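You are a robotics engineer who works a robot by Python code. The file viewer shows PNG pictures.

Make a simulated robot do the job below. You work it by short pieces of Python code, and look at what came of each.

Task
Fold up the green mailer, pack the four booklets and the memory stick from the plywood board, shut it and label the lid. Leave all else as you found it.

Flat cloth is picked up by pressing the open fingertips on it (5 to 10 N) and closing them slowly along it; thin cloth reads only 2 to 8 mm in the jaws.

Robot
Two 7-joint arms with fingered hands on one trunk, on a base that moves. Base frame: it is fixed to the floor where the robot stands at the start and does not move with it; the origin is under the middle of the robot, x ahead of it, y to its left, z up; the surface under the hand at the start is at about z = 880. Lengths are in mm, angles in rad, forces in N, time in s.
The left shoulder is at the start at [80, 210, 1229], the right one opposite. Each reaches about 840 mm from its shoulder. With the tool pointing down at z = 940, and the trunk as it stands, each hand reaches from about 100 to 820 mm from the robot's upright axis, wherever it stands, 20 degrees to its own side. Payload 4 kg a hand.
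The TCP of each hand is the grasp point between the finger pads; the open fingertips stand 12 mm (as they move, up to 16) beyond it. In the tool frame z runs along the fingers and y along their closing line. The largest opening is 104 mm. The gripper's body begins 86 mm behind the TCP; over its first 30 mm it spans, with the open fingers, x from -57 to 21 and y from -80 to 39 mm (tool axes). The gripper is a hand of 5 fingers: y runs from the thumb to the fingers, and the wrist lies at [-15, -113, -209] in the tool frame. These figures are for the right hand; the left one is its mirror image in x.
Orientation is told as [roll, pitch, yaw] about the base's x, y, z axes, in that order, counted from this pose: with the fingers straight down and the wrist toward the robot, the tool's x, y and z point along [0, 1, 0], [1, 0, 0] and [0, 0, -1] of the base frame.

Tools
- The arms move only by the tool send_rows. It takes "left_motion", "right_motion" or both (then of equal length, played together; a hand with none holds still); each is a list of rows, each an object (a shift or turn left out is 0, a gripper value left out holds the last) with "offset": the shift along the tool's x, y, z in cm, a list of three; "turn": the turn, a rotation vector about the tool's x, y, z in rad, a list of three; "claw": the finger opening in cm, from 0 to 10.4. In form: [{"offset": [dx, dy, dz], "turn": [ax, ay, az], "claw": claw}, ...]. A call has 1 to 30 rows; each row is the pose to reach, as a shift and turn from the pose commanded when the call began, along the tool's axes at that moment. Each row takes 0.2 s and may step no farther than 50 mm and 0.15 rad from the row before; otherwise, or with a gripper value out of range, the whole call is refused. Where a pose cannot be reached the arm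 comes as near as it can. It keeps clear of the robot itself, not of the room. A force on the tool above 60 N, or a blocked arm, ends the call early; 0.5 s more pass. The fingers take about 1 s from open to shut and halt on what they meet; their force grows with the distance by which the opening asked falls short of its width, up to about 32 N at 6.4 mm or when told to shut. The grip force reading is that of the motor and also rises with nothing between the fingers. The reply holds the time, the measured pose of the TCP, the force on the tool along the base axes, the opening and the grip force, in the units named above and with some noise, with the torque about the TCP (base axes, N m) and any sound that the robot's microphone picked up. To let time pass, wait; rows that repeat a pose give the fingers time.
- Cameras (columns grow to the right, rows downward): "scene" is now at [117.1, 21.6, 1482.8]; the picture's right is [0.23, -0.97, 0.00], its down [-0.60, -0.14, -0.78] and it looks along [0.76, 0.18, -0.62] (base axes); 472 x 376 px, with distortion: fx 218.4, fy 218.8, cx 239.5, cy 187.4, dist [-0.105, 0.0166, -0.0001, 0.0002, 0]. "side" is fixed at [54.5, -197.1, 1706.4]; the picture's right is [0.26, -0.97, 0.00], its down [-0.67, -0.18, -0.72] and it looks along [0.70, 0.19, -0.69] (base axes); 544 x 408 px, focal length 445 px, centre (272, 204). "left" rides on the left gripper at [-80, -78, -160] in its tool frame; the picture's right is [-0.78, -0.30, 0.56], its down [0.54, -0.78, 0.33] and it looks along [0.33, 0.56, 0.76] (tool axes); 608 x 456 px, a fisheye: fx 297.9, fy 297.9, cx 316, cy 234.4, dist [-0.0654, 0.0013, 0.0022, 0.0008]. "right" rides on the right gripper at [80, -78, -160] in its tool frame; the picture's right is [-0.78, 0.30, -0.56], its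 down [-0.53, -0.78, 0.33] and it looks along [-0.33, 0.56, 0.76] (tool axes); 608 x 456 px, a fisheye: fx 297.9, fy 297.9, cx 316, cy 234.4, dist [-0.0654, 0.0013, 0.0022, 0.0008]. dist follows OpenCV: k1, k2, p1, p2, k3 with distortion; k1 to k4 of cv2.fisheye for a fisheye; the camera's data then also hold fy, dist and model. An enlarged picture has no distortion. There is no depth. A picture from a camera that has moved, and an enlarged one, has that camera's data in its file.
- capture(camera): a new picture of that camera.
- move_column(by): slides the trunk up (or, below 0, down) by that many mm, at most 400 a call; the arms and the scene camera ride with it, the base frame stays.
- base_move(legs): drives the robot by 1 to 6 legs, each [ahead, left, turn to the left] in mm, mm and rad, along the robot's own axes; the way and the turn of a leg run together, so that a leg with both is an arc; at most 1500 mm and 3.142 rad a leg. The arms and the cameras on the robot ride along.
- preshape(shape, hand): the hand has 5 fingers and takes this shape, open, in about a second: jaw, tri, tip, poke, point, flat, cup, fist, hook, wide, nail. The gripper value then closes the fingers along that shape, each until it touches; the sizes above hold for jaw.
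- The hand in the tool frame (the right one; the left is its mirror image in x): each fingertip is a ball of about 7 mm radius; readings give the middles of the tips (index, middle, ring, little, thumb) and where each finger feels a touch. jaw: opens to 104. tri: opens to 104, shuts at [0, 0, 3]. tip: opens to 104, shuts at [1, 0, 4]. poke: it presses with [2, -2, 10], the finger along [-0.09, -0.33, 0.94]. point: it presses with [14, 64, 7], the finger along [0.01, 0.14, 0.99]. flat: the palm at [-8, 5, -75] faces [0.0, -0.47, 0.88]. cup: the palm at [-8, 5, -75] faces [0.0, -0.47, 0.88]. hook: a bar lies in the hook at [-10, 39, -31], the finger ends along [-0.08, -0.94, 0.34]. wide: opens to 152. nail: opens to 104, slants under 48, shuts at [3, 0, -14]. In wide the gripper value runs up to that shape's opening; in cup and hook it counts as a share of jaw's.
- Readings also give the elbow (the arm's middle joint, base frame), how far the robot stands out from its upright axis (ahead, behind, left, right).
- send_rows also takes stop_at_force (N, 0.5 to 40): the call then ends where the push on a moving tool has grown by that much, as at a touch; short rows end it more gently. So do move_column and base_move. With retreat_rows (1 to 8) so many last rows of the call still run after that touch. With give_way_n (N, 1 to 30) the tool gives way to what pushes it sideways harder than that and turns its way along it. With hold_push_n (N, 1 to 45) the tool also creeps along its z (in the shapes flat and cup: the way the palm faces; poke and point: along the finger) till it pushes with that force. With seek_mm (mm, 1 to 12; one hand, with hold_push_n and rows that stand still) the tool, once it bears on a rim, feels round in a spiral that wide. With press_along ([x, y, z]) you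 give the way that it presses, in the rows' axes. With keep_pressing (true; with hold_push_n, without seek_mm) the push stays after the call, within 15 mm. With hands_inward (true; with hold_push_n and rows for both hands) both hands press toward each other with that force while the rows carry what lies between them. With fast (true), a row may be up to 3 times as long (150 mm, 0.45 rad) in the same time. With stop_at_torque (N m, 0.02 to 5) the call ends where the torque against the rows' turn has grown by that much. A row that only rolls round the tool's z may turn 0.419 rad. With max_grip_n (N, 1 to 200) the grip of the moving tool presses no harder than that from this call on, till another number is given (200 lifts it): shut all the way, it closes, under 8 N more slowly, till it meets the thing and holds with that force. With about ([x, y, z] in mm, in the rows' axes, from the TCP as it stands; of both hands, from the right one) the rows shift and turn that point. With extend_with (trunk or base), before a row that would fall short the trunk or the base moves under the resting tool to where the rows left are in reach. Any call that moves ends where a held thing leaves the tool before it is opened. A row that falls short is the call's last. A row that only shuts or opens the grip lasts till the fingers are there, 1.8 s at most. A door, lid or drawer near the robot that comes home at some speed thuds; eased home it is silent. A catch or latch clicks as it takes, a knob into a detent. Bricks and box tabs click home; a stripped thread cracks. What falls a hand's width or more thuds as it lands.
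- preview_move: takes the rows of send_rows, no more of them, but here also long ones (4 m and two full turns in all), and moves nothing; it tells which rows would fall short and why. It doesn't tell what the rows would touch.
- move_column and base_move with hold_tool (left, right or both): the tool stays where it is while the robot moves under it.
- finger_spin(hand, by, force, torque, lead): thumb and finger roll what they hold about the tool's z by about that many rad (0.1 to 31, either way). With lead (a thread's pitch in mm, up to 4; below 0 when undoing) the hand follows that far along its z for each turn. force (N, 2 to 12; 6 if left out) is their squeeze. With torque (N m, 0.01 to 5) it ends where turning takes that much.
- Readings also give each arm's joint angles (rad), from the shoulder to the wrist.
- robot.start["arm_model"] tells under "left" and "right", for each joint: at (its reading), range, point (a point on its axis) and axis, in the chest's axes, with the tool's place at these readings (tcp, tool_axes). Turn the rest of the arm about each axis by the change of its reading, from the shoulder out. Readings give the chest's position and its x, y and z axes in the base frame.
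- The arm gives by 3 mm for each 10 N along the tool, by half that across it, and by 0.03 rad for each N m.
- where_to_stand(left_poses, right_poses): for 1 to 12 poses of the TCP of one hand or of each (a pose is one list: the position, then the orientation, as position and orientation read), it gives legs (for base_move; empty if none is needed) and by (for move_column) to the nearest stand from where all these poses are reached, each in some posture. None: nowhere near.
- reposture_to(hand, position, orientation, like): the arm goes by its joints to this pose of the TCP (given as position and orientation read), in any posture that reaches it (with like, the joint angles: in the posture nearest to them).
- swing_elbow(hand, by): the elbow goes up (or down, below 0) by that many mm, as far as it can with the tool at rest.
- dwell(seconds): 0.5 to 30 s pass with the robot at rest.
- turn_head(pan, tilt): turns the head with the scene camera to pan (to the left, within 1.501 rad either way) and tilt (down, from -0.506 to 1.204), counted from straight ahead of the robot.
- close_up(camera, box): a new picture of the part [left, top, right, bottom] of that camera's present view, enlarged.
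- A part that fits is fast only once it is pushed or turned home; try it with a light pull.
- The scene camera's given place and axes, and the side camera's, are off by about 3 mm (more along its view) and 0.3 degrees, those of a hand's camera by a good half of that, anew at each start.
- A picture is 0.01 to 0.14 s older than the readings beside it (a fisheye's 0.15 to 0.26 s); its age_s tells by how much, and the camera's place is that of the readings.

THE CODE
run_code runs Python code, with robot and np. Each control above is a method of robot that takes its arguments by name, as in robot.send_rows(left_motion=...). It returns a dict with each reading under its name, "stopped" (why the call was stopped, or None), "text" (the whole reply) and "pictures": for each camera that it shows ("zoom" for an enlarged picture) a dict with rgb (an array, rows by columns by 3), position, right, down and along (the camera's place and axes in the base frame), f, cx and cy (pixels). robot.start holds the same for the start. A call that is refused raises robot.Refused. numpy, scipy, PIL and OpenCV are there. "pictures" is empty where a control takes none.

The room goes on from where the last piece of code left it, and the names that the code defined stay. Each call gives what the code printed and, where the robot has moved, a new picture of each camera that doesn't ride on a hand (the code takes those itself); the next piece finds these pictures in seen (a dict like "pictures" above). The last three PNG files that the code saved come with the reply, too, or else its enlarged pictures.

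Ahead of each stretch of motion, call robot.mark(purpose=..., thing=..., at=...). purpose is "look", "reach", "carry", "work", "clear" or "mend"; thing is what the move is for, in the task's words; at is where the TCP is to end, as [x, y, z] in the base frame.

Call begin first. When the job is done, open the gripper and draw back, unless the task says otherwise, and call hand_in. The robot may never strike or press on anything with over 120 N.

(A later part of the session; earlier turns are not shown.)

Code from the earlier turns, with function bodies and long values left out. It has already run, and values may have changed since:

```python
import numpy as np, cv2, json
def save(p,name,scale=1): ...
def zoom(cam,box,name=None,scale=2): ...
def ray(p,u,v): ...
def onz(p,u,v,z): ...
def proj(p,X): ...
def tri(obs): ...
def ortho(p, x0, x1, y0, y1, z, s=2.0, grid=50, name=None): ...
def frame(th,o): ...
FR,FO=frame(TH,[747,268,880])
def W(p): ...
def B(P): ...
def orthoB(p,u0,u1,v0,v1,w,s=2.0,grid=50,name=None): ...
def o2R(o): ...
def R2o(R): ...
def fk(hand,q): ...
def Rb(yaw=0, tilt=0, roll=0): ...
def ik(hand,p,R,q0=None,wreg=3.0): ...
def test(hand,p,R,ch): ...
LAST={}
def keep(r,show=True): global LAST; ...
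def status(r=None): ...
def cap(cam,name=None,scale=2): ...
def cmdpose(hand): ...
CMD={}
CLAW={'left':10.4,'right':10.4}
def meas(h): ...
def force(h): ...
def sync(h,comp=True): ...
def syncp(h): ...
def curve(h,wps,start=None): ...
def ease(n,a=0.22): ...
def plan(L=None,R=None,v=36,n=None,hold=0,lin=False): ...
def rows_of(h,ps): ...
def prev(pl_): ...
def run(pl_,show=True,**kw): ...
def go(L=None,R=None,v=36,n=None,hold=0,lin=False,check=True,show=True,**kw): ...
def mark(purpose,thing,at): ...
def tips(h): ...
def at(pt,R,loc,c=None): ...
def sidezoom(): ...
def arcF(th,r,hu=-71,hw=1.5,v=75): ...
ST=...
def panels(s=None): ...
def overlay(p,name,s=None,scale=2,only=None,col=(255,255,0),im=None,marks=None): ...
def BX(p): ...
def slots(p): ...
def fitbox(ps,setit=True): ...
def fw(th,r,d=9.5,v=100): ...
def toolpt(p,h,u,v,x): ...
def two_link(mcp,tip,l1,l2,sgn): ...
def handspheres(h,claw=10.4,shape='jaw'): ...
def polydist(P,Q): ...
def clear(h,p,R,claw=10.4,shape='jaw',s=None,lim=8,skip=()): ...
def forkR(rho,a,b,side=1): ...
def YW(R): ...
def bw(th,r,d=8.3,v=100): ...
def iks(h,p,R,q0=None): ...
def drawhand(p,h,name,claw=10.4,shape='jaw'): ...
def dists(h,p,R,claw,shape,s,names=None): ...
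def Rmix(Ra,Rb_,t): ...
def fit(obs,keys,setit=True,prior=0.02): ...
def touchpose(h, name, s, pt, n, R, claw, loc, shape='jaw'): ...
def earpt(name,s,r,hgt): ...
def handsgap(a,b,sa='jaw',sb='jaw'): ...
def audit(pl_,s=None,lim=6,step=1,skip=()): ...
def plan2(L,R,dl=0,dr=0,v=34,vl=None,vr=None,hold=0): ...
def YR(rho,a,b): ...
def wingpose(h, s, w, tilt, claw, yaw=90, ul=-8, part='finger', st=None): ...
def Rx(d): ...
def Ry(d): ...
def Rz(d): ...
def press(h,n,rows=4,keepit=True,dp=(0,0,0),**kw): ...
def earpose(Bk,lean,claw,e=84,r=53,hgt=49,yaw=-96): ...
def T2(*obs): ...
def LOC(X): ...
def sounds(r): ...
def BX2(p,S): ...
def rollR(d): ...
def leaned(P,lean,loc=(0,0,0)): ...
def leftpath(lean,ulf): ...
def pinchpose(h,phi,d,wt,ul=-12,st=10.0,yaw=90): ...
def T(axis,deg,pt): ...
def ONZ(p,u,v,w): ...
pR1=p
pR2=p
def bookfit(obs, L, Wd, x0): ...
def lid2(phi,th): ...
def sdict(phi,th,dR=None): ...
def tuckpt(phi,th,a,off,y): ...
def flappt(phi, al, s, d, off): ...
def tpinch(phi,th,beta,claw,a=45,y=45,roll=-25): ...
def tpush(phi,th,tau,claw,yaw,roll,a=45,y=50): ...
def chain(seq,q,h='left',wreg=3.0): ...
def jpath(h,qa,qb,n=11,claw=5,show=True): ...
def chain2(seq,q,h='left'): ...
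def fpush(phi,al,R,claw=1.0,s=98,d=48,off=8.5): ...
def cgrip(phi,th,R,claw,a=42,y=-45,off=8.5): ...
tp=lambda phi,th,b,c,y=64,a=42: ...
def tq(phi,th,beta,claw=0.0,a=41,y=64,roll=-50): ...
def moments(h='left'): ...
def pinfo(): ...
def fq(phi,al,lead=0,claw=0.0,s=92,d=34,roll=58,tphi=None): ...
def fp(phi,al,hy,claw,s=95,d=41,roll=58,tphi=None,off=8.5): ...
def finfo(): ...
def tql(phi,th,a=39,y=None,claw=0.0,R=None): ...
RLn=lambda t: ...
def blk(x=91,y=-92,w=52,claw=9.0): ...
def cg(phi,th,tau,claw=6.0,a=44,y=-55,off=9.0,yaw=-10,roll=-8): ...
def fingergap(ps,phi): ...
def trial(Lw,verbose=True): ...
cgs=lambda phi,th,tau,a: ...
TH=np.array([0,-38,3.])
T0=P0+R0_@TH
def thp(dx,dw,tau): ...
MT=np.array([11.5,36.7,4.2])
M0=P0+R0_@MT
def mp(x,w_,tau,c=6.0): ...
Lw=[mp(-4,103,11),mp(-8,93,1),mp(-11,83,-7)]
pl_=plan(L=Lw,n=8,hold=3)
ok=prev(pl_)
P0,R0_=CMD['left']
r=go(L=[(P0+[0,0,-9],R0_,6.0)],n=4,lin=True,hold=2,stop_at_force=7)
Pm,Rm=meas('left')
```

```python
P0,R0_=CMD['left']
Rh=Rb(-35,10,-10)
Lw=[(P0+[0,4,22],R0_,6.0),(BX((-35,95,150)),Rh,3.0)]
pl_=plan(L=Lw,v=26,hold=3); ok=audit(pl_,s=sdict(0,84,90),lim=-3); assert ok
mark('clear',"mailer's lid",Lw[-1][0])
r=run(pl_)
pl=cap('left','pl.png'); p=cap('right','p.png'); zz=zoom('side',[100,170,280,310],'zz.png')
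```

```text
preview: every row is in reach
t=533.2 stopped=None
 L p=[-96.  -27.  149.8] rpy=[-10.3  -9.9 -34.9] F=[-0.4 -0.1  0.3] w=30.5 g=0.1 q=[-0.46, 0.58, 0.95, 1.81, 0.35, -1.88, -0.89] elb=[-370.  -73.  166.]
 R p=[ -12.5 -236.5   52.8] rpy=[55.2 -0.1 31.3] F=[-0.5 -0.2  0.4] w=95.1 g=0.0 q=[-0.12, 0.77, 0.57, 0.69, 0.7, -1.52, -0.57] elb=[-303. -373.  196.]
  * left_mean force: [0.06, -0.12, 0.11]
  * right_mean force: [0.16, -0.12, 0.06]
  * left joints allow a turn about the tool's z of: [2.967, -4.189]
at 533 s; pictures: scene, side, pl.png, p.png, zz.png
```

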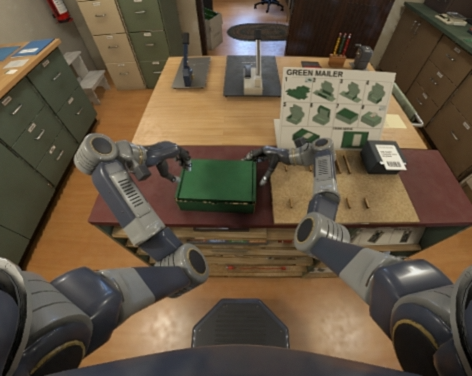

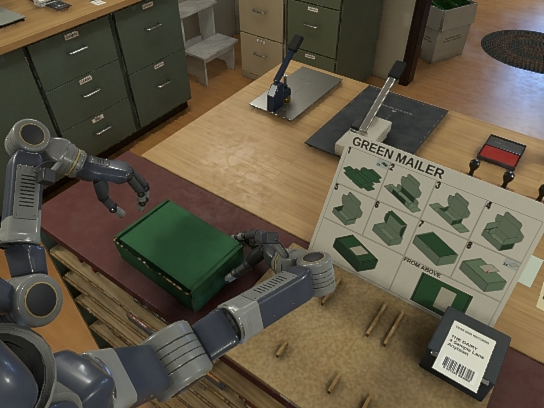

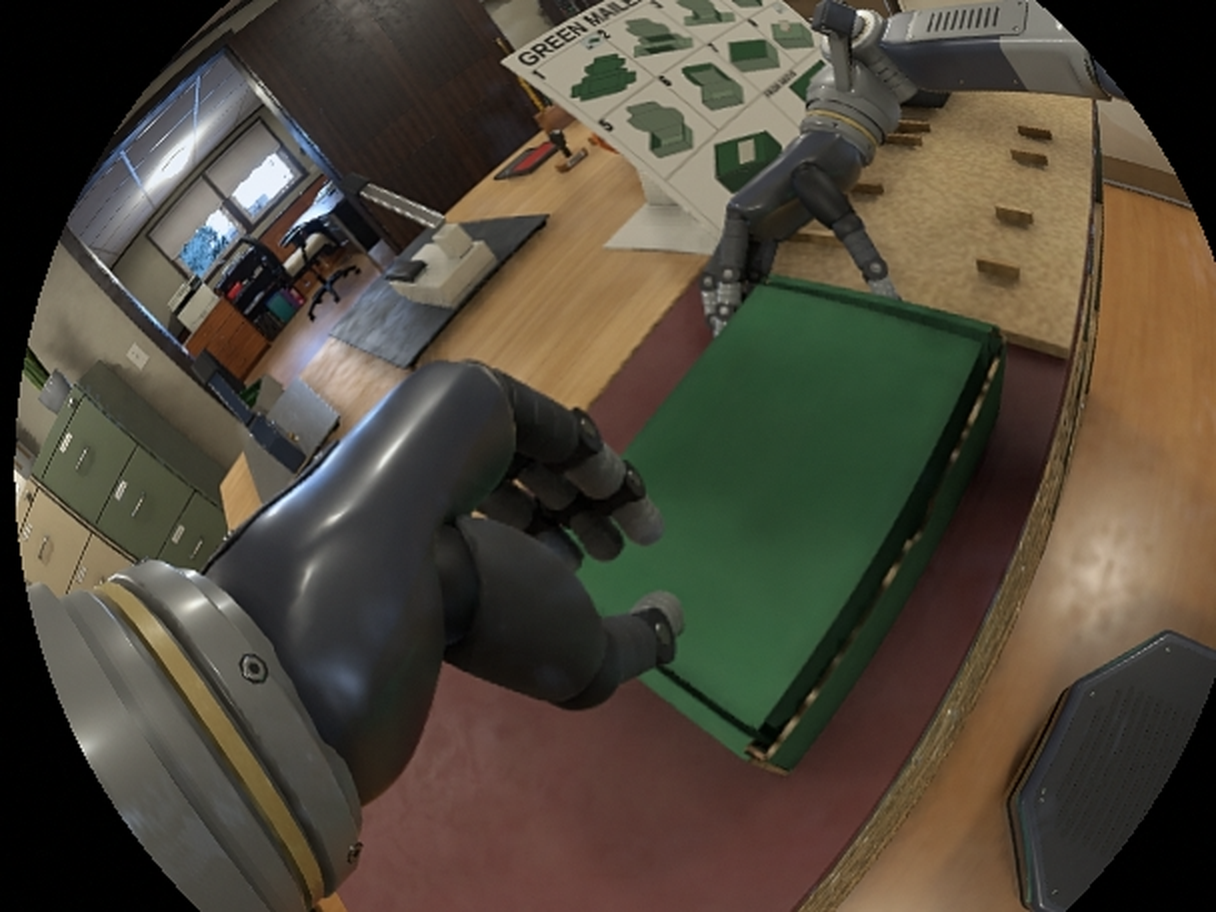

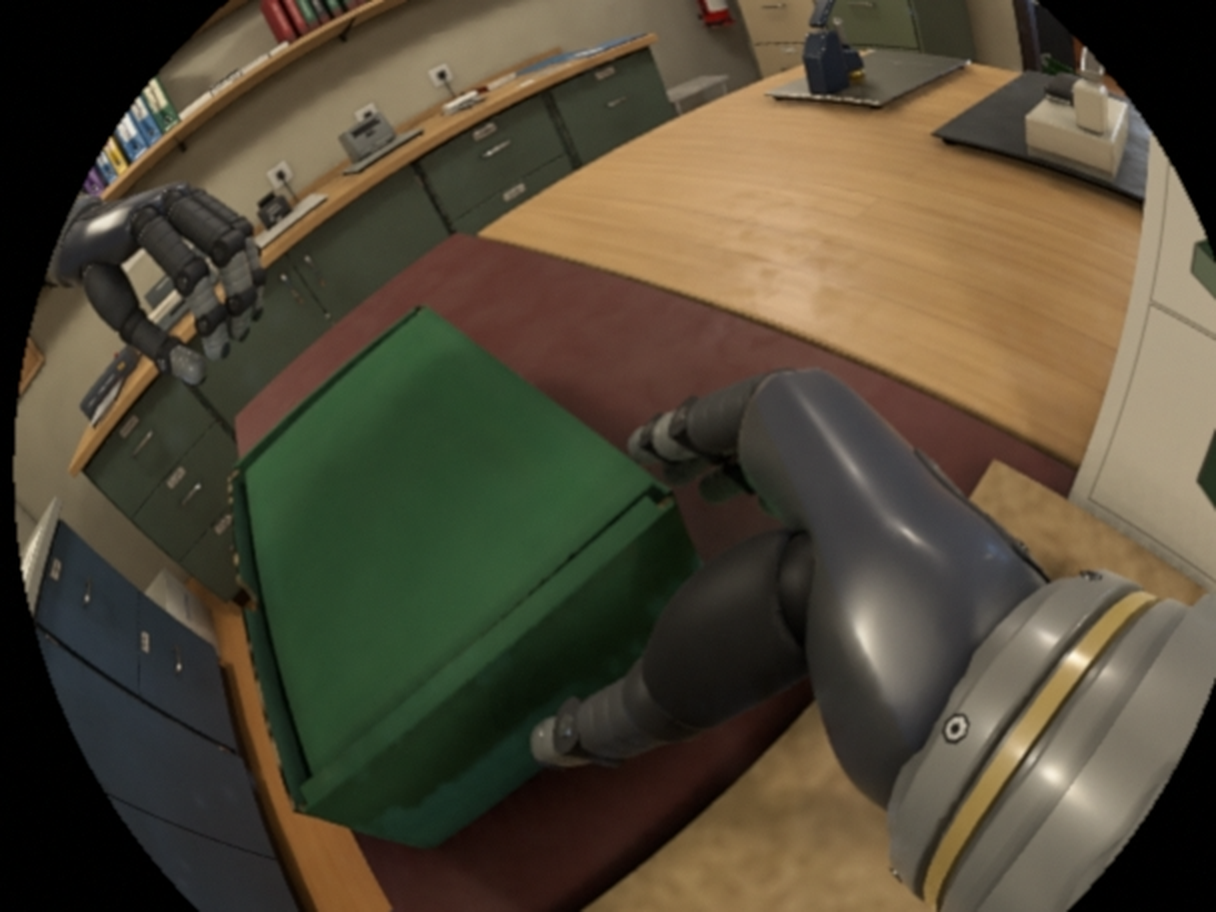

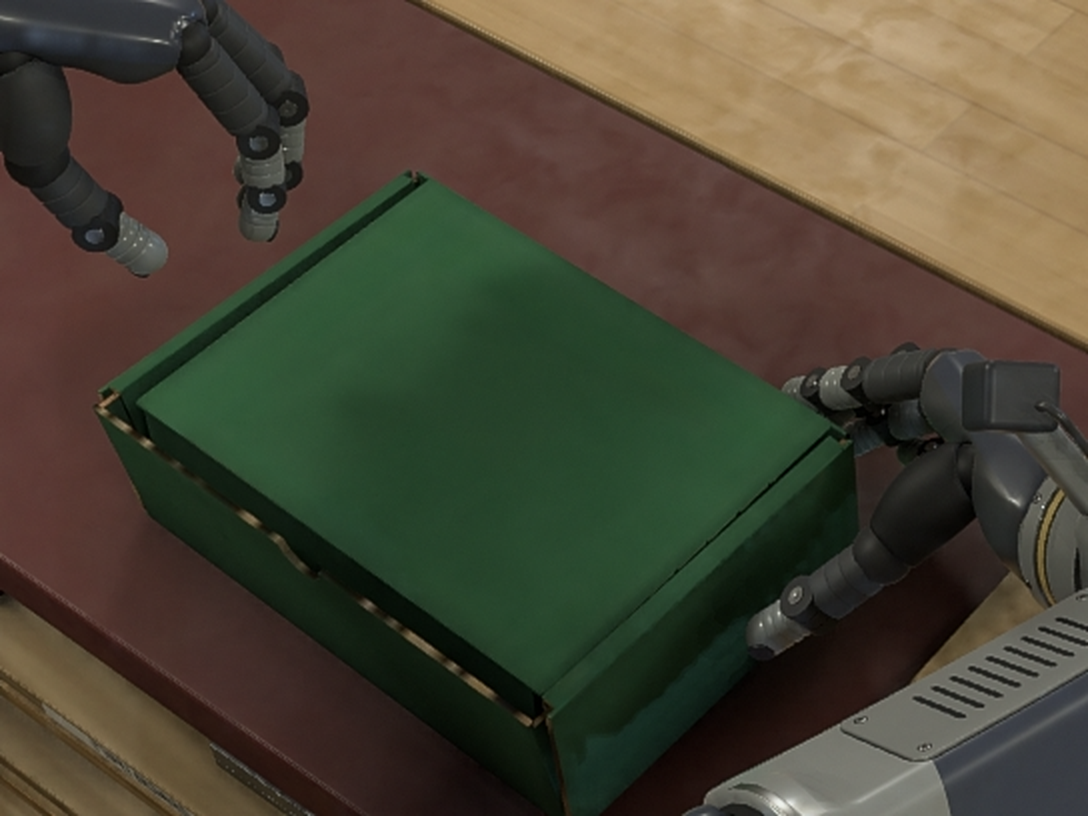

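```python
zI=zoom('side',[400,265,490,332],'zI.png'); zL=zoom('side',[405,300,544,404],'zL.png'); zS=zoom('scene',[352,128,422,184],'zS.png')
```

```text
at 533 s; pictures: zI.png, zL.png, zS.png
```

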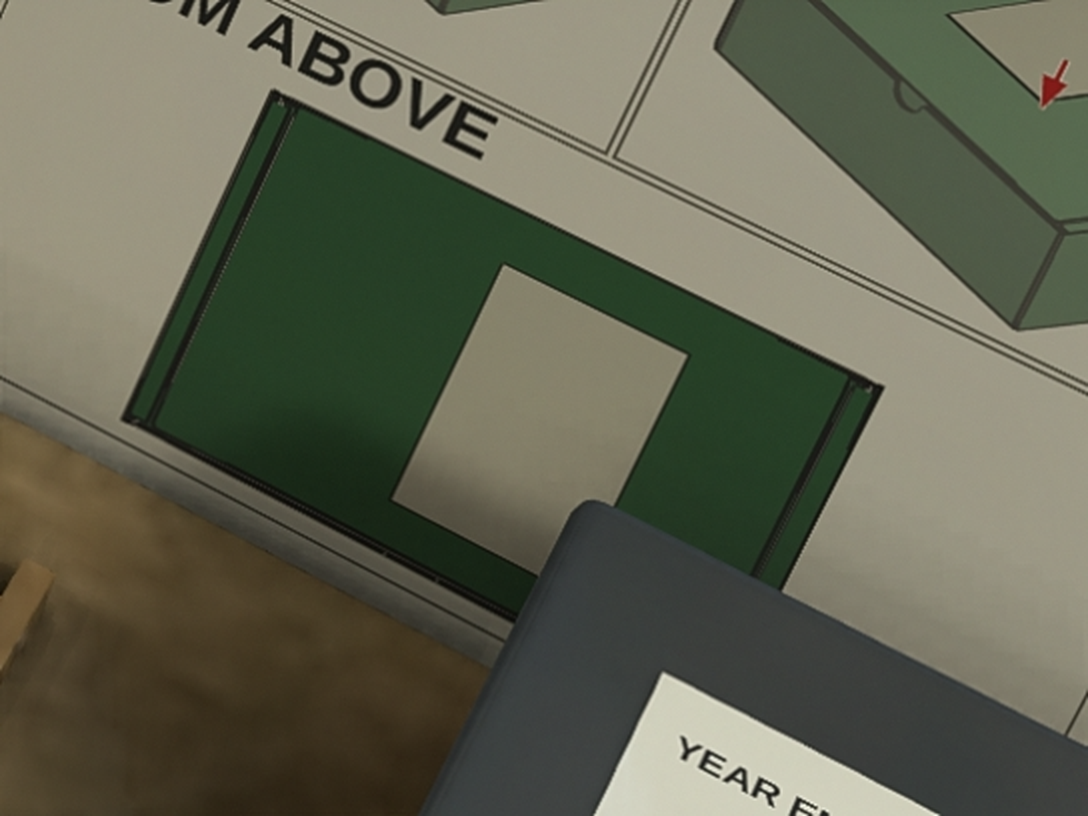

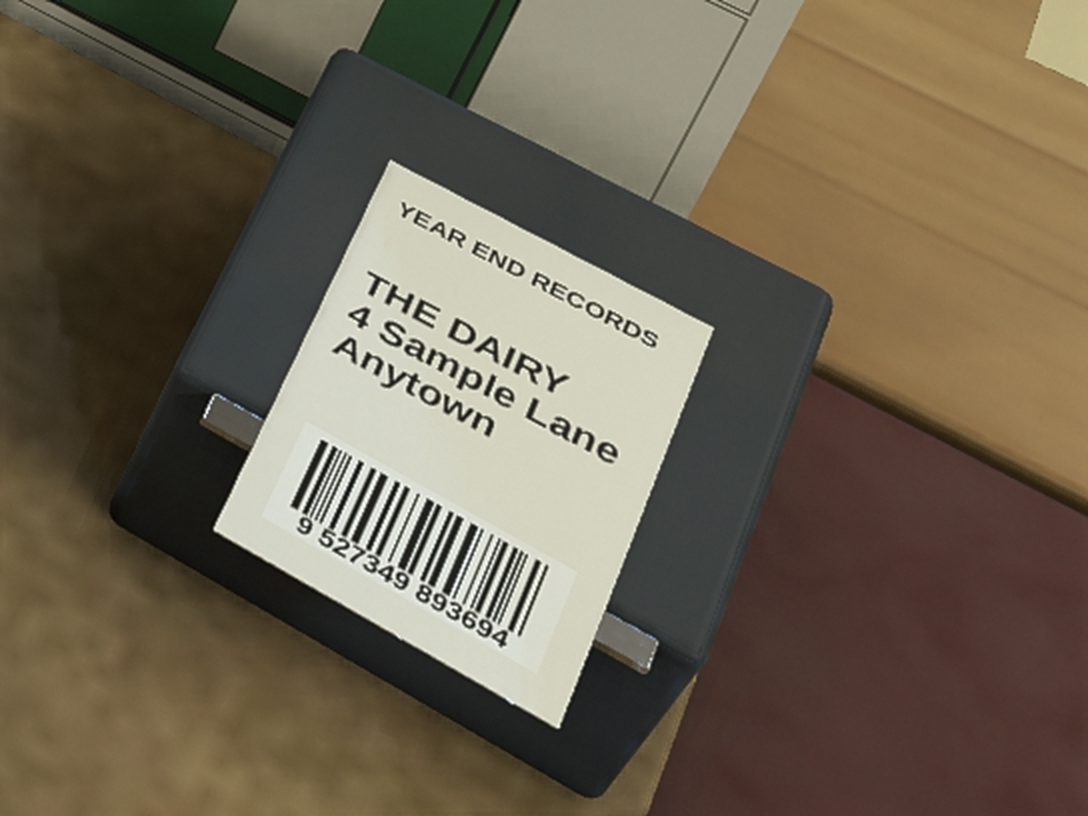

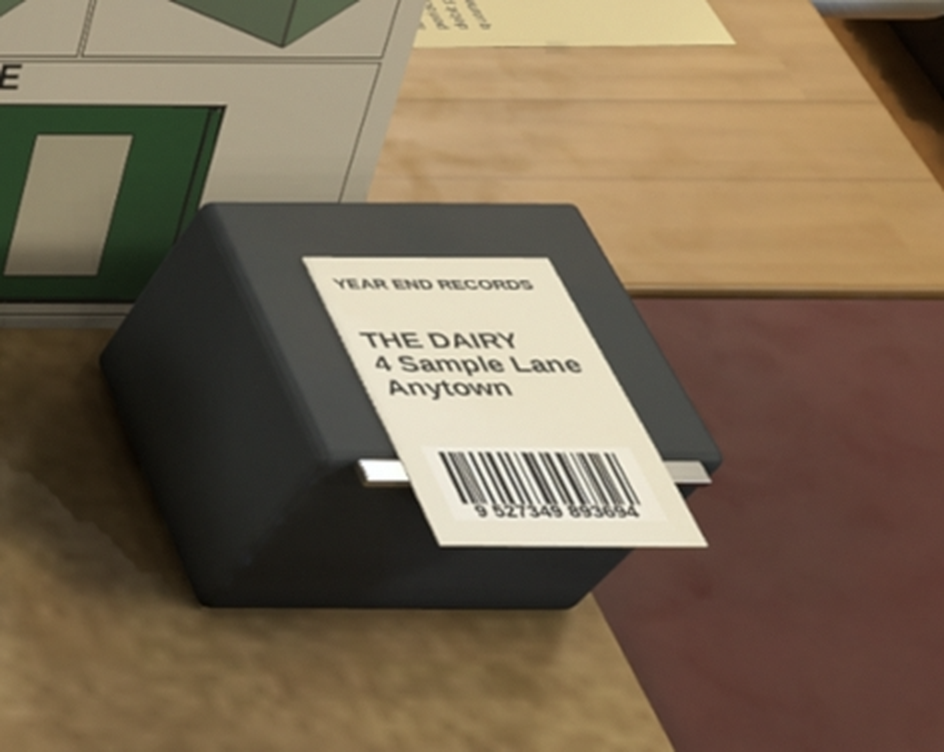

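```python
def onboard(pic,u,v):
    o,d=ray(pic,u/2-.25,v/2-.25); o=B(o); d=FR.T@d
    n=np.array([np.cos(np.radians(31)),0,-np.sin(np.radians(31))]); t=((np.array([133,0,16])-o)@n)/(d@n); X=o+t*d
    return np.array([-X[1],(X-[133,0,16])@np.array([np.sin(np.radians(31)),0,np.cos(np.radians(31))])])
TL,TR,BL=[onboard(zI,*q_) for q_ in ((272,89),(884,387),(122,420))]
A=np.array([TR-TL,BL-TL]).T; print(np.linalg.norm(TR-TL),np.linalg.norm(BL-TL))
for q_ in ((503,264),(689,354),(391,499),(296,112),(850,384),(155,424)):
    print(q_,np.round(np.linalg.solve(A,onboard(zI,*q_)-TL)*[248,161],1))
print(T2((pR1,277,836),(zL,214,530)),T2((pR2,267,864),(zL,214,530)),T2((zS,441,546),(zL,214,530)))
for w_ in (85.3,):
    print([np.round(ONZ(zL,*q_,w_),1) for q_ in ((214,530),(559,728),(714,327),(389,160))])
    print('bar',[np.round(ONZ(zL,*q_,w_-.5),1) for q_ in ((203,418),(216,395),(647,668),(657,642))])
print('disp',[np.round(ONZ(zL,*q_,11.5),1) for q_ in ((112,518),(598,798))])
fit([(p,'F',0,436,848),(p,'F',1,303,810),(p,'B',2,420,307),(p,'lid',1,305,778),(p,'lid',2,241,474),(pl,'F',6,790,771),(pl,'F',5,753,757),(pl,'F',1,1002,338),(pl,'lid',2,756,731),(pl,'lid',1,982,340),(pl,'lid',0,759,286),(zz,'lid',1,541,692),(zz,'lid',2,137,403),(zz,'lid',3,421,182),(zz,'lid',0,832,426)],['u','v','yaw','lid','F','Bk'])
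print(180-ST['Bk']-ST['lid'],np.round(panels()['lid'],1))
```

```text
105.56175428380386 67.45882483191339
(503, 264) [106.3  24. ]
(689, 354) [181.3  23.4]
(391, 499) [106. 137.]
(296, 112) [12.   4.4]
(850, 384) [237.    5.1]
(155, 424) [ 12.4 155.7]
(array([ -21.5, -695.3,   85.9]), [0.5, 0.5]) (array([ -20.3, -696.1,   85.2]), [1.4, 1.4]) (array([ -30.4, -694.8,   99.3]), [0.3, 0.3])
[array([ -21.3, -694.9,   85.3]), array([ -20.7, -771.1,   85.3]), array([  94.4, -770.6,   85.3]), array([  93.5, -694.1,   85.3])]
bar [array([   3.2, -682.9,   84.8]), array([  10.4, -683.2,   84.8]), array([   3.8, -782.4,   84.8]), array([  10.9, -782.5,   84.8])]
disp [array([  12.6, -674.8,   11.5]), array([  14. , -792.4,   11.5])]
{'u': -61.9, 'v': -120.8, 'yaw': -2.0, 'lid': 90.3, 'F': 87.4, 'Bk': 90.9} err [4.3 2.2 2.6 1.6 1.5 1.7 2.6 3.5 2.9 2.2 2.5 0.9 1.4 3.9 1.6]
-1.2104884986792968 [[  11.9 -234.5   75.5]
 [-141.  -229.1   72.3]
 [-133.2   -7.3   72.3]
 [  19.7  -12.7   75.5]]
at 533 s; pictures: none, as the robot has not moved
```

```python
N_,P_,Rr_=handspheres('right',0.0,'jaw')
for n,x,r_ in zip(N_,P_,Rr_):
    if n[0]=='t' or n in('palm','wrist'): print(n,np.round(x),round(r_,1),end='; ')
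print()
RLb=Rb(0,68,0); LG=np.array([-9.,-733,85.5])
def lab(d,claw,dw=0): return (LG+[d,0,dw]-RLb@np.array([0,0,3.]),RLb,claw)
P0,R0_=CMD['right']
Rw=[(P0+[8,-55,22],R0_,9.0),((-35,-400,112),Rmix(R0_,RLb,0.25),6.0),((-75,-590,118),Rmix(R0_,RLb,0.7),4.0),lab(-62,4.0,16)]
pl_=plan(R=Rw,v=40); q=np.array(LAST['right_joint angles']); ch=B(LAST['chest position'])
for a_ in pl_['right']+[lab(0,3)]:
    q,e,_=ik('right',a_[0]-ch,a_[1],q); print(np.round(a_[0]),np.round(q,2).tolist(),round(e,1),np.round(fk('right',q)[2][5]+ch),clear('right',*a_,lim=30))
print(prev(pl_))
```

```text
t0 [  3. -38. -85.] 19.0; t0 [  3. -37. -74.] 17.3; t0 [  3. -36. -63.] 15.7; t0 [  3. -36. -52.] 14.0; t1 [  3. -36. -52.] 12.0; t1 [  2. -30. -37.] 11.0; t1 [  1. -23. -21.] 10.0; t2 [  1. -23. -21.] 8.5; t2 [  1. -16.  -9.] 8.2; t2 [ 0. -8.  2.] 8.0; tT [ 0. -8.  2.] 7.8; palm [  6.  20. -82.] 17.0; palm [  4.   4. -92.] 17.8; palm [   2.  -11. -101.] 18.5; palm [  -0.  -26. -110.] 19.2; palm [  -2.  -42. -120.] 20.0; palm [ -8.  20. -82.] 17.0; palm [ -9.   4. -92.] 17.8; palm [  -9.  -11. -101.] 18.5; palm [ -10.  -26. -110.] 19.2; palm [ -11.  -42. -120.] 20.0; palm [-22.  20. -82.] 17.0; palm [-21.   4. -92.] 17.8; palm [ -21.  -11. -101.] 18.5; palm [ -20.  -26. -110.] 19.2; palm [ -19.  -42. -120.] 20.0; palm [-41.  20. -82.] 17.0; palm [-38.   4. -92.] 17.8; palm [ -36.  -11. -101.] 18.5; palm [ -33.  -26. -110.] 19.2; palm [ -31.  -42. -120.] 20.0; wrist [ -15. -113. -209.] 58.0; 
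[  -7. -245.   55.] [-0.09, 0.8, 0.56, 0.64, 0.69, -1.52, -0.59] 0.0 [ -11. -458.  162.] iT:B=16 i3:B=17 i2:B=21 mT:B=21 t2:sR=21 tT:sR=21 m3:B=22 iT:lid=22 i2:lid=22
[  -4. -260.   61.] [-0.06, 0.82, 0.56, 0.63, 0.69, -1.54, -0.59] 0.0 [  -8. -473.  168.] iT:B=19 i3:B=19 iT:lid=21 i3:lid=22 i2:sR=23 iT:dR=24 iT:sR=24 mT:B=24 i3:sR=24
[  -2. -280.   69.] [-0.02, 0.84, 0.55, 0.62, 0.68, -1.58, -0.6] 0.0 [  -6. -493.  176.] iT:sR=18 i3:sR=19 iT:B=21 iT:eBR=21 i3:B=21 i3:eBR=21 iT:lid=23 i3:lid=23 iT:iR=23
[  -2. -304.   78.] [0.03, 0.85, 0.55, 0.64, 0.67, -1.63, -0.6] 0.0 [  -8. -516.  186.] iT:sR=28 i3:sR=29
[  -9. -331.   90.] [0.03, 0.78, 0.57, 0.82, 0.69, -1.68, -0.59] 0.0 [ -32. -541.  203.] 
[ -20. -359.  102.] [0.02, 0.68, 0.6, 1.06, 0.72, -1.69, -0.6] 0.0 [ -71. -560.  219.] 
[ -31. -386.  110.] [0.01, 0.59, 0.64, 1.24, 0.76, -1.68, -0.63] 0.0 [-112. -577.  229.] 
[ -39. -414.  113.] [0.03, 0.53, 0.68, 1.34, 0.8, -1.65, -0.68] 0.0 [-143. -593.  230.] 
[ -46. -441.  114.] [0.05, 0.47, 0.71, 1.41, 0.84, -1.62, -0.75] 0.0 [-172. -609.  228.] 
[ -54. -467.  116.] [0.07, 0.42, 0.75, 1.47, 0.9, -1.59, -0.82] 0.0 [-200. -623.  223.] 
[ -61. -494.  117.] [0.08, 0.38, 0.8, 1.5, 0.96, -1.55, -0.9] 0.0 [-225. -636.  216.] 
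[ -67. -521.  117.] [0.11, 0.34, 0.84, 1.52, 1.02, -1.5, -0.99] 0.0 [-248. -648.  207.] 
[ -72. -548.  118.] [0.13, 0.32, 0.88, 1.51, 1.09, -1.46, -1.09] 0.0 [-268. -660.  195.] 
[ -75. -576.  118.] [0.16, 0.31, 0.92, 1.48, 1.16, -1.43, -1.21] 0.0 [-283. -672.  182.] 
[ -75. -605.  118.] [0.19, 0.32, 0.96, 1.42, 1.23, -1.4, -1.33] 0.0 [-294. -685.  166.] 
[ -75. -634.  116.] [0.24, 0.35, 0.99, 1.34, 1.29, -1.39, -1.47] 0.0 [-302. -698.  148.] 
[ -75. -664.  113.] [0.3, 0.39, 1.03, 1.24, 1.34, -1.39, -1.61] 0.0 [-308. -713.  127.] 
[ -75. -689.  109.] [0.37, 0.43, 1.05, 1.14, 1.37, -1.41, -1.73] 0.0 [-310. -725.  109.] 
[ -74. -709.  106.] [0.43, 0.47, 1.06, 1.05, 1.39, -1.42, -1.84] 0.0 [-311. -735.   94.] 
[ -74. -724.  104.] [0.48, 0.5, 1.06, 0.97, 1.41, -1.44, -1.91] 0.0 [-311. -743.   83.] 
[ -74. -733.  103.] [0.51, 0.53, 1.07, 0.92, 1.41, -1.45, -1.96] 0.0 [-310. -748.   76.] 
[ -12. -733.   87.] [0.56, 0.65, 1.03, 0.65, 1.37, -1.35, -2.13] 0.0 [-248. -748.   60.] 
preview: every row is in reach
True
at 533 s; pictures: scene, side
```

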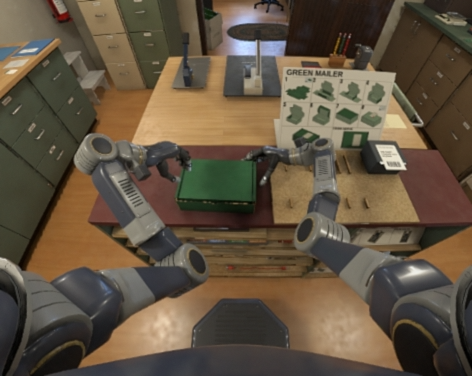

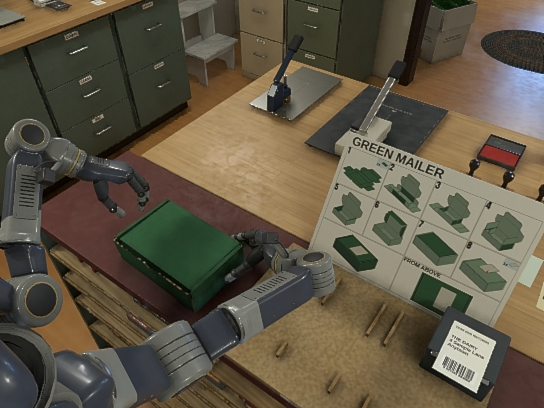

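```python
p1=zoom('side',[405,300,544,404],'a.png')
p2=zoom('scene',[352,128,422,184],'b.png')
p3=cap('side','c.png')
print(CLAW, meas('right'), meas('left'))
print(Rw)
```

```text
{'left': 3.0000000000000004, 'right': 10.0} (array([ -12.5, -236.5,   52.8]), array([[-0.3,  0.9, -0.4],
       [ 0.5,  0.5,  0.7],
       [ 0.8,  0. , -0.6]])) (array([-96. , -27. , 149.8]), array([[ 0.6,  0.8,  0. ],
       [ 0.8, -0.6, -0.2],
       [-0.2,  0.2, -1. ]]))
[(array([  -1.5, -291.3,   73. ]), array([[-0.3,  0.9, -0.4],
       [ 0.5,  0.5,  0.7],
       [ 0.8,  0. , -0.6]]), 9.0), ((-35, -400, 112), array([[-0.4,  0.9, -0. ],
       [ 0.7,  0.3,  0.7],
       [ 0.6,  0.2, -0.7]]), 6.0), ((-75, -590, 118), array([[-0.3,  0.7,  0.7],
       [ 0.9,  0. ,  0.3],
       [ 0.2,  0.7, -0.7]]), 4.0), (array([ -73.8, -733. ,  102.6]), array([[ 0. ,  0.4,  0.9],
       [ 1. ,  0. ,  0. ],
       [ 0. ,  0.9, -0.4]]), 4.0)]
at 533 s; pictures: a.png, b.png, c.png
```

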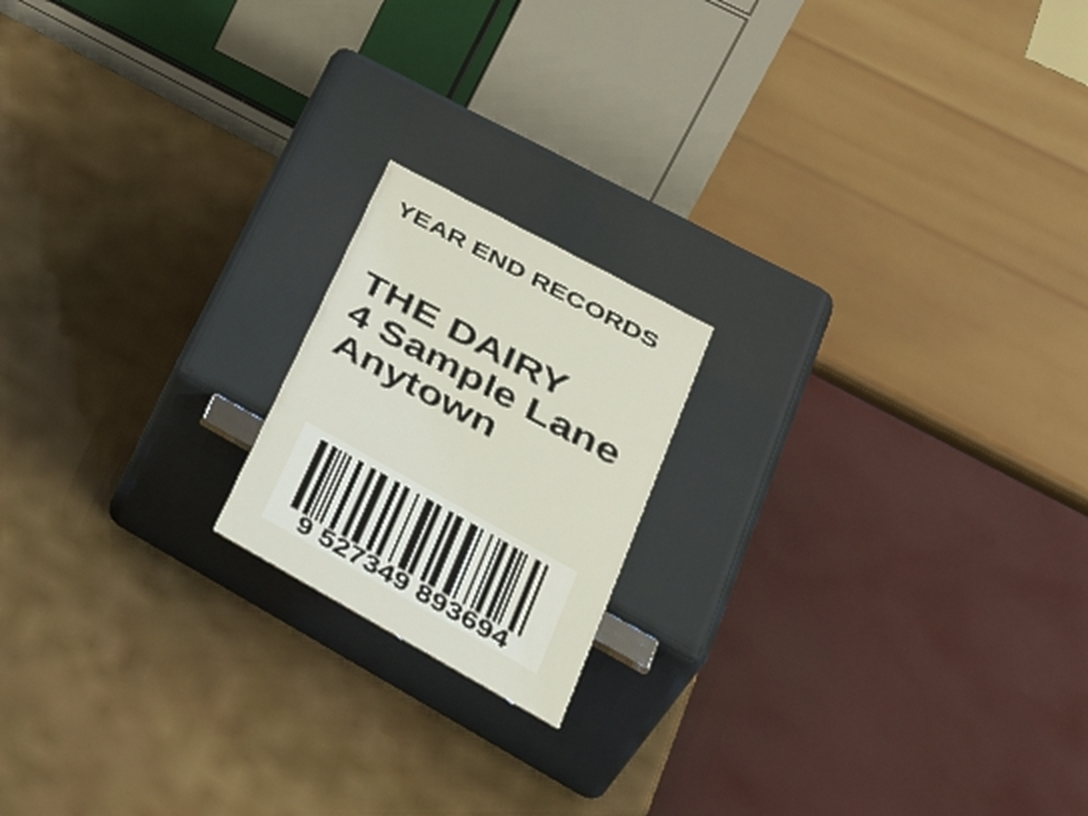

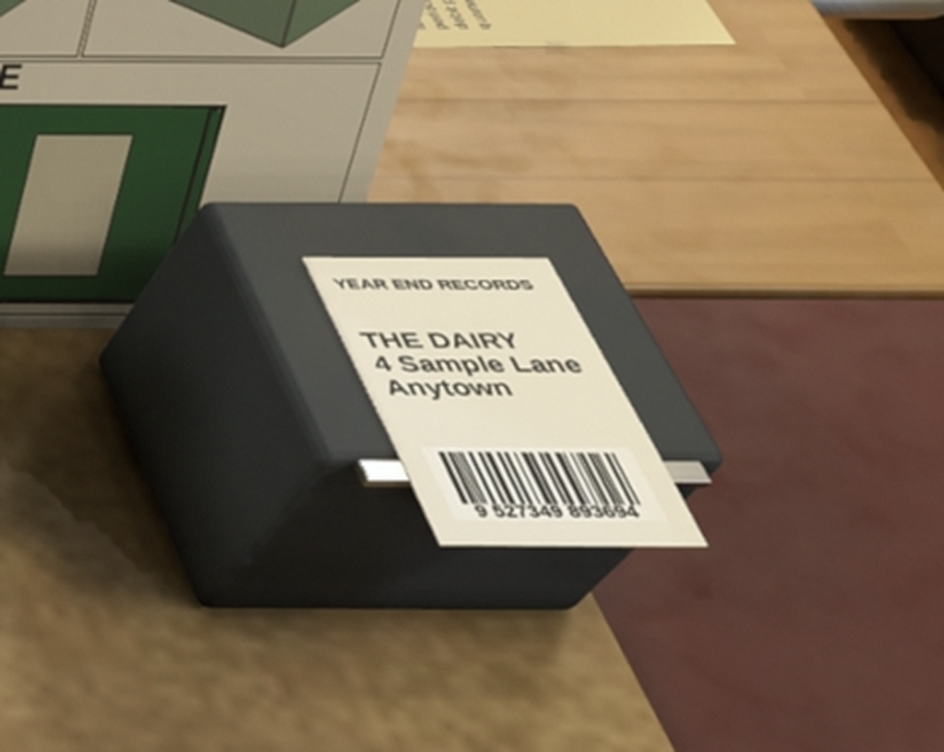

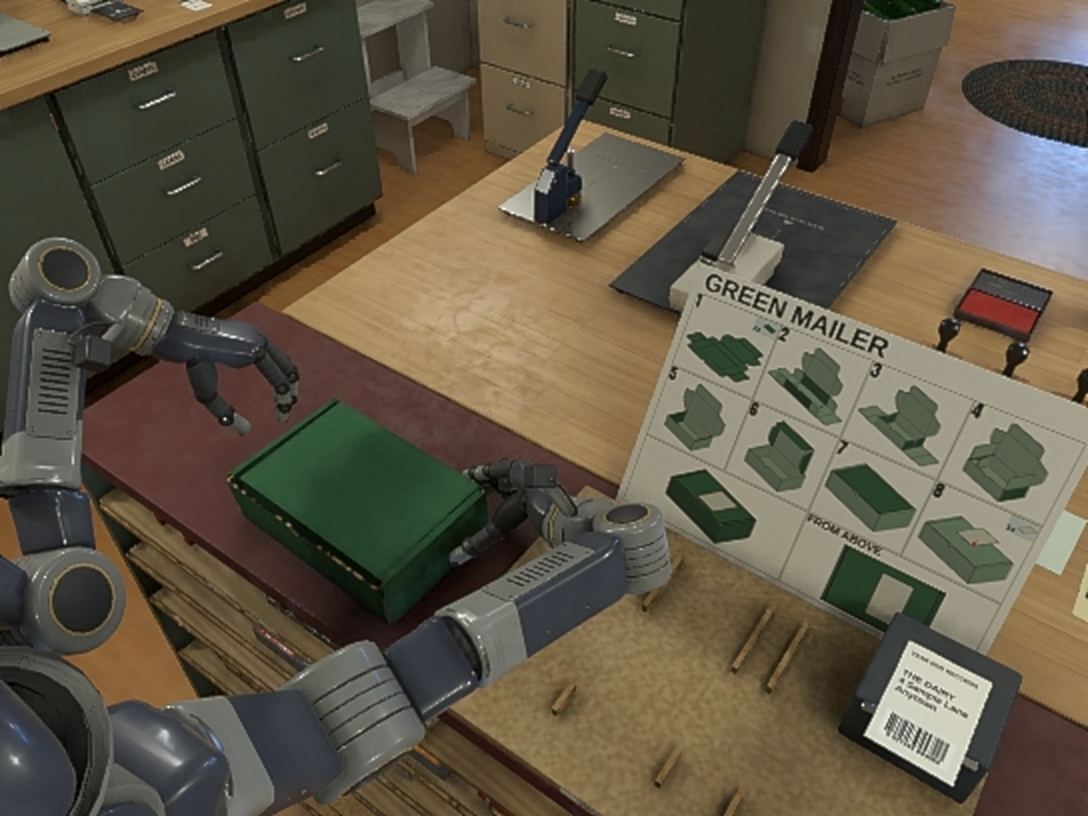

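```python
pl_=plan(None,Rw,v=40)
print(len(pl_['right']))
ok=prev(pl_)
if ok:
    mark('reach','label',Rw[-1][0])
    r=run(pl_)
    r=robot.preshape(shape='tri',hand='right'); keep(r); print(r['text'])
    pr=cap('right','a.png')
    ps=zoom('side',[385,280,544,404],'b.png')
```

```text
21
preview: every row is in reach
t=537.9 stopped=None
 L p=[-96.5 -28.2 151.2] rpy=[-10.1  -9.9 -34.9] F=[-0.6 -0.4  0.5] w=29.6 g=0.1 q=[-0.46, 0.58, 0.95, 1.81, 0.35, -1.88, -0.89] elb=[-369.  -69.  165.]
 R p=[ -76.5 -733.9  103. ] rpy=[  0.6 -67.9  -0.5] F=[ 0.8 -0.1  1. ] w=40.2 g=0.1 q=[0.53, 0.52, 1.05, 0.93, 1.42, -1.45, -1.95] elb=[-372. -464.  156.]
  * right joints allow a turn about the tool's z of: [1.047, -1.396]
t=538.8 stopped=None
 L p=[-96.5 -27.9 151.1] rpy=[-10.1  -9.9 -34.9] F=[-0.4 -0.  -0.8] w=29.6 g=0.0 q=[-0.46, 0.58, 0.95, 1.81, 0.35, -1.88, -0.89] elb=[-369.  -69.  165.]
 R p=[ -76.5 -734.2  102.9] rpy=[  0.6 -68.   -0.7] F=[1.5 0.  1.3] w=97.6 g=0.0 q=[0.53, 0.52, 1.05, 0.93, 1.42, -1.45, -1.95] elb=[-371. -465.  161.]
time_s: 538.8
left_position: [646.9, 276.5, 1031.1]
left_orientation: [-0.177, -0.173, -0.976]
left_wrist_force: [-0.4, 0.1, -0.8]
left_moment: [0.03, -0.02, 0.01]
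left_width: 29.6
left_gripper_force: 0.0
left_shape: jaw
left_fingertips: [[-6.2, 22.4, 4.0], [11.3, 22.6, 3.9], [26.8, 22.0, 0.1], [43.0, 24.6, -11.9], [0.0, -23.1, 3.7]]
left_joint angles: [-0.457, 0.581, 0.953, 1.808, 0.346, -1.876, -0.89]
left_elbow: [377.5, 336.4, 1045.3]
right_position: [412.5, -390.0, 982.9]
right_orientation: [0.011, -1.186, -0.379]
right_wrist_force: [1.4, -0.5, 1.3]
right_moment: [-0.03, 0.02, 0.01]
right_width: 97.6
right_gripper_force: 0.0
right_shape: tri
right_fingertips: [[8.8, 56.4, 4.3], [-8.1, 59.2, 4.0], [-24.0, -7.1, -53.6], [-35.9, -9.8, -58.0], [-0.3, -58.5, 2.0]]
right_joint angles: [0.527, 0.522, 1.051, 0.927, 1.419, -1.449, -1.946]
right_elbow: [234.1, -33.4, 1041.2]
trunk travel left (down, up): [-677.0, 163.0]
robot x, y, heading: [132.9, 290.1, -0.361]
stands out: [553.0, 270.0, 355.0, 600.0]
chest position: [133.2, 290.0, 1301.7]
chest axes: [[0.9353, -0.3539, -0.0023], [0.3539, 0.9353, 0.0008], [0.0018, -0.0016, 1.0]]
head pan, tilt: [0.002, 0.979]
at 541 s; pictures: scene, side, a.png, b.png
```

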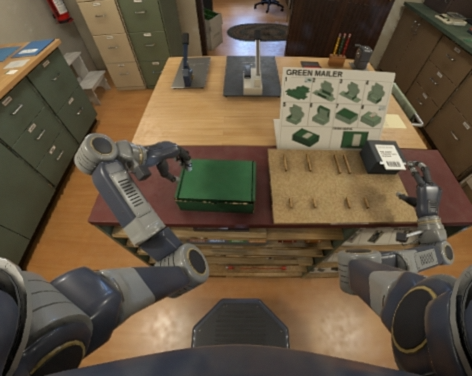

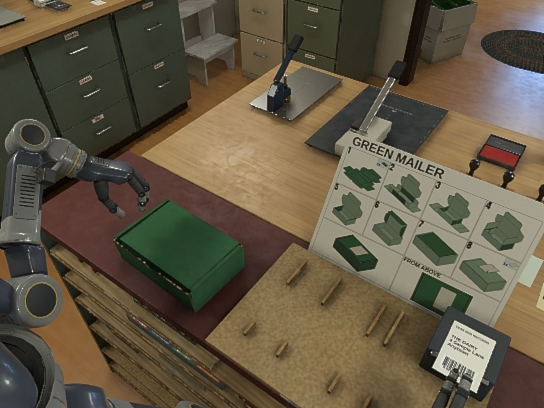

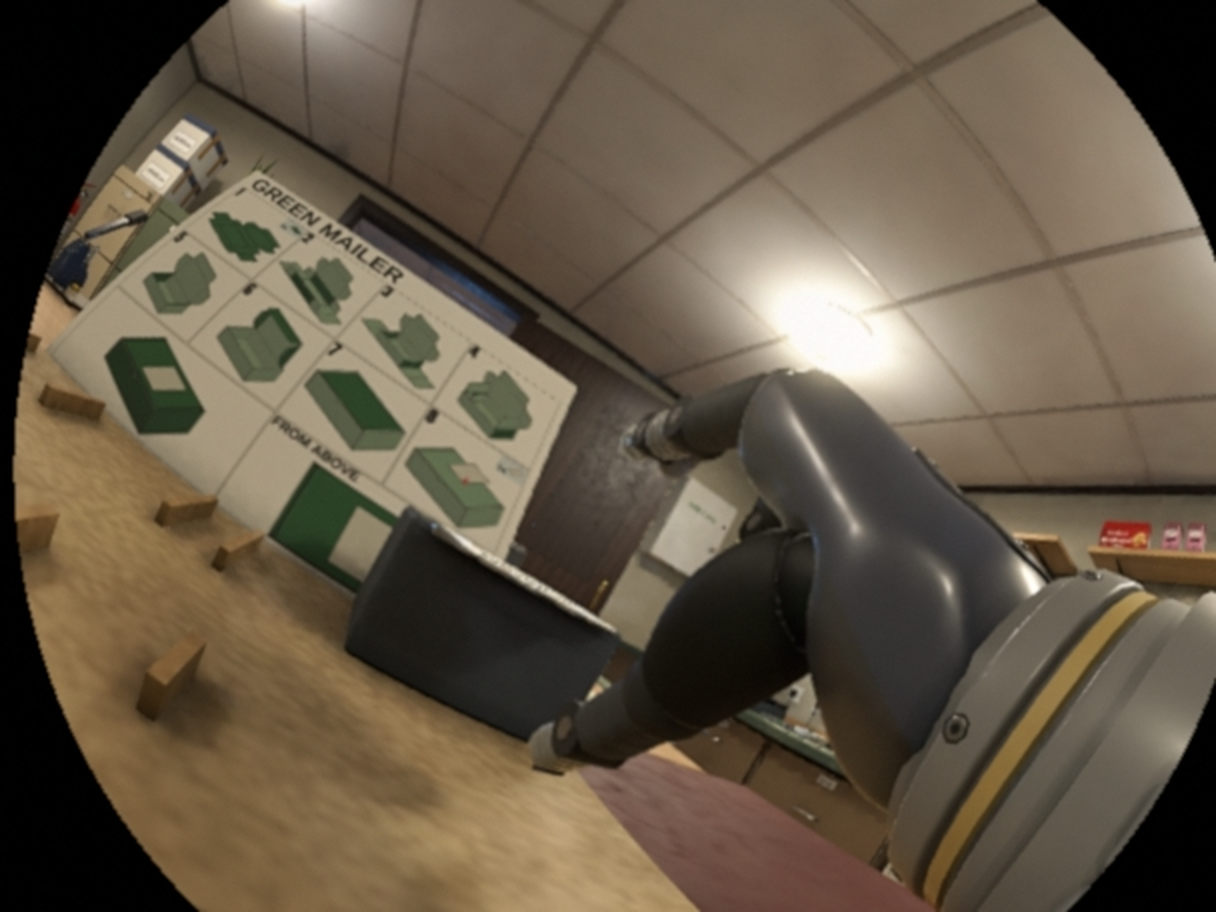

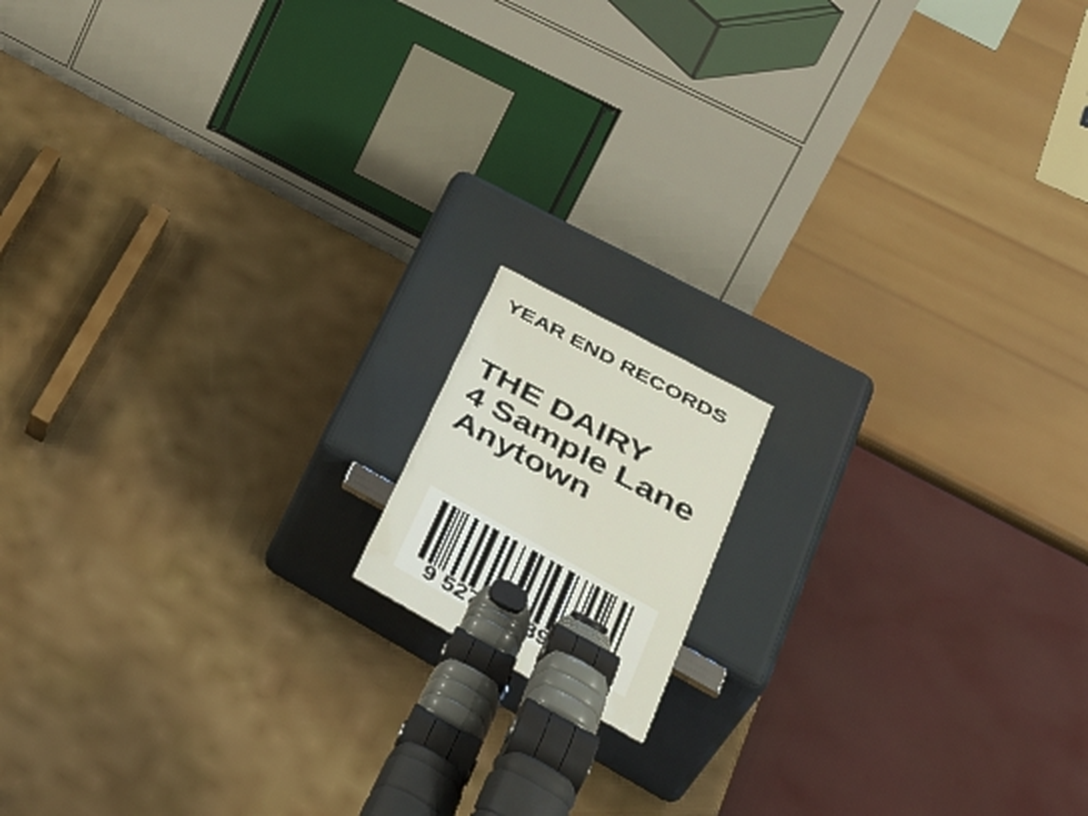

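```python
CLAW['right']=10.4
pz=zoom('right',[195,235,325,335],'a.png')
print(B(pz['position']), pz['rgb'].shape)
pside=zoom('side',[405,300,544,404],'b.png')
```

```text
[-253.1 -656.    92.4] (608, 608, 3)
at 544 s; pictures: a.png, b.png
```

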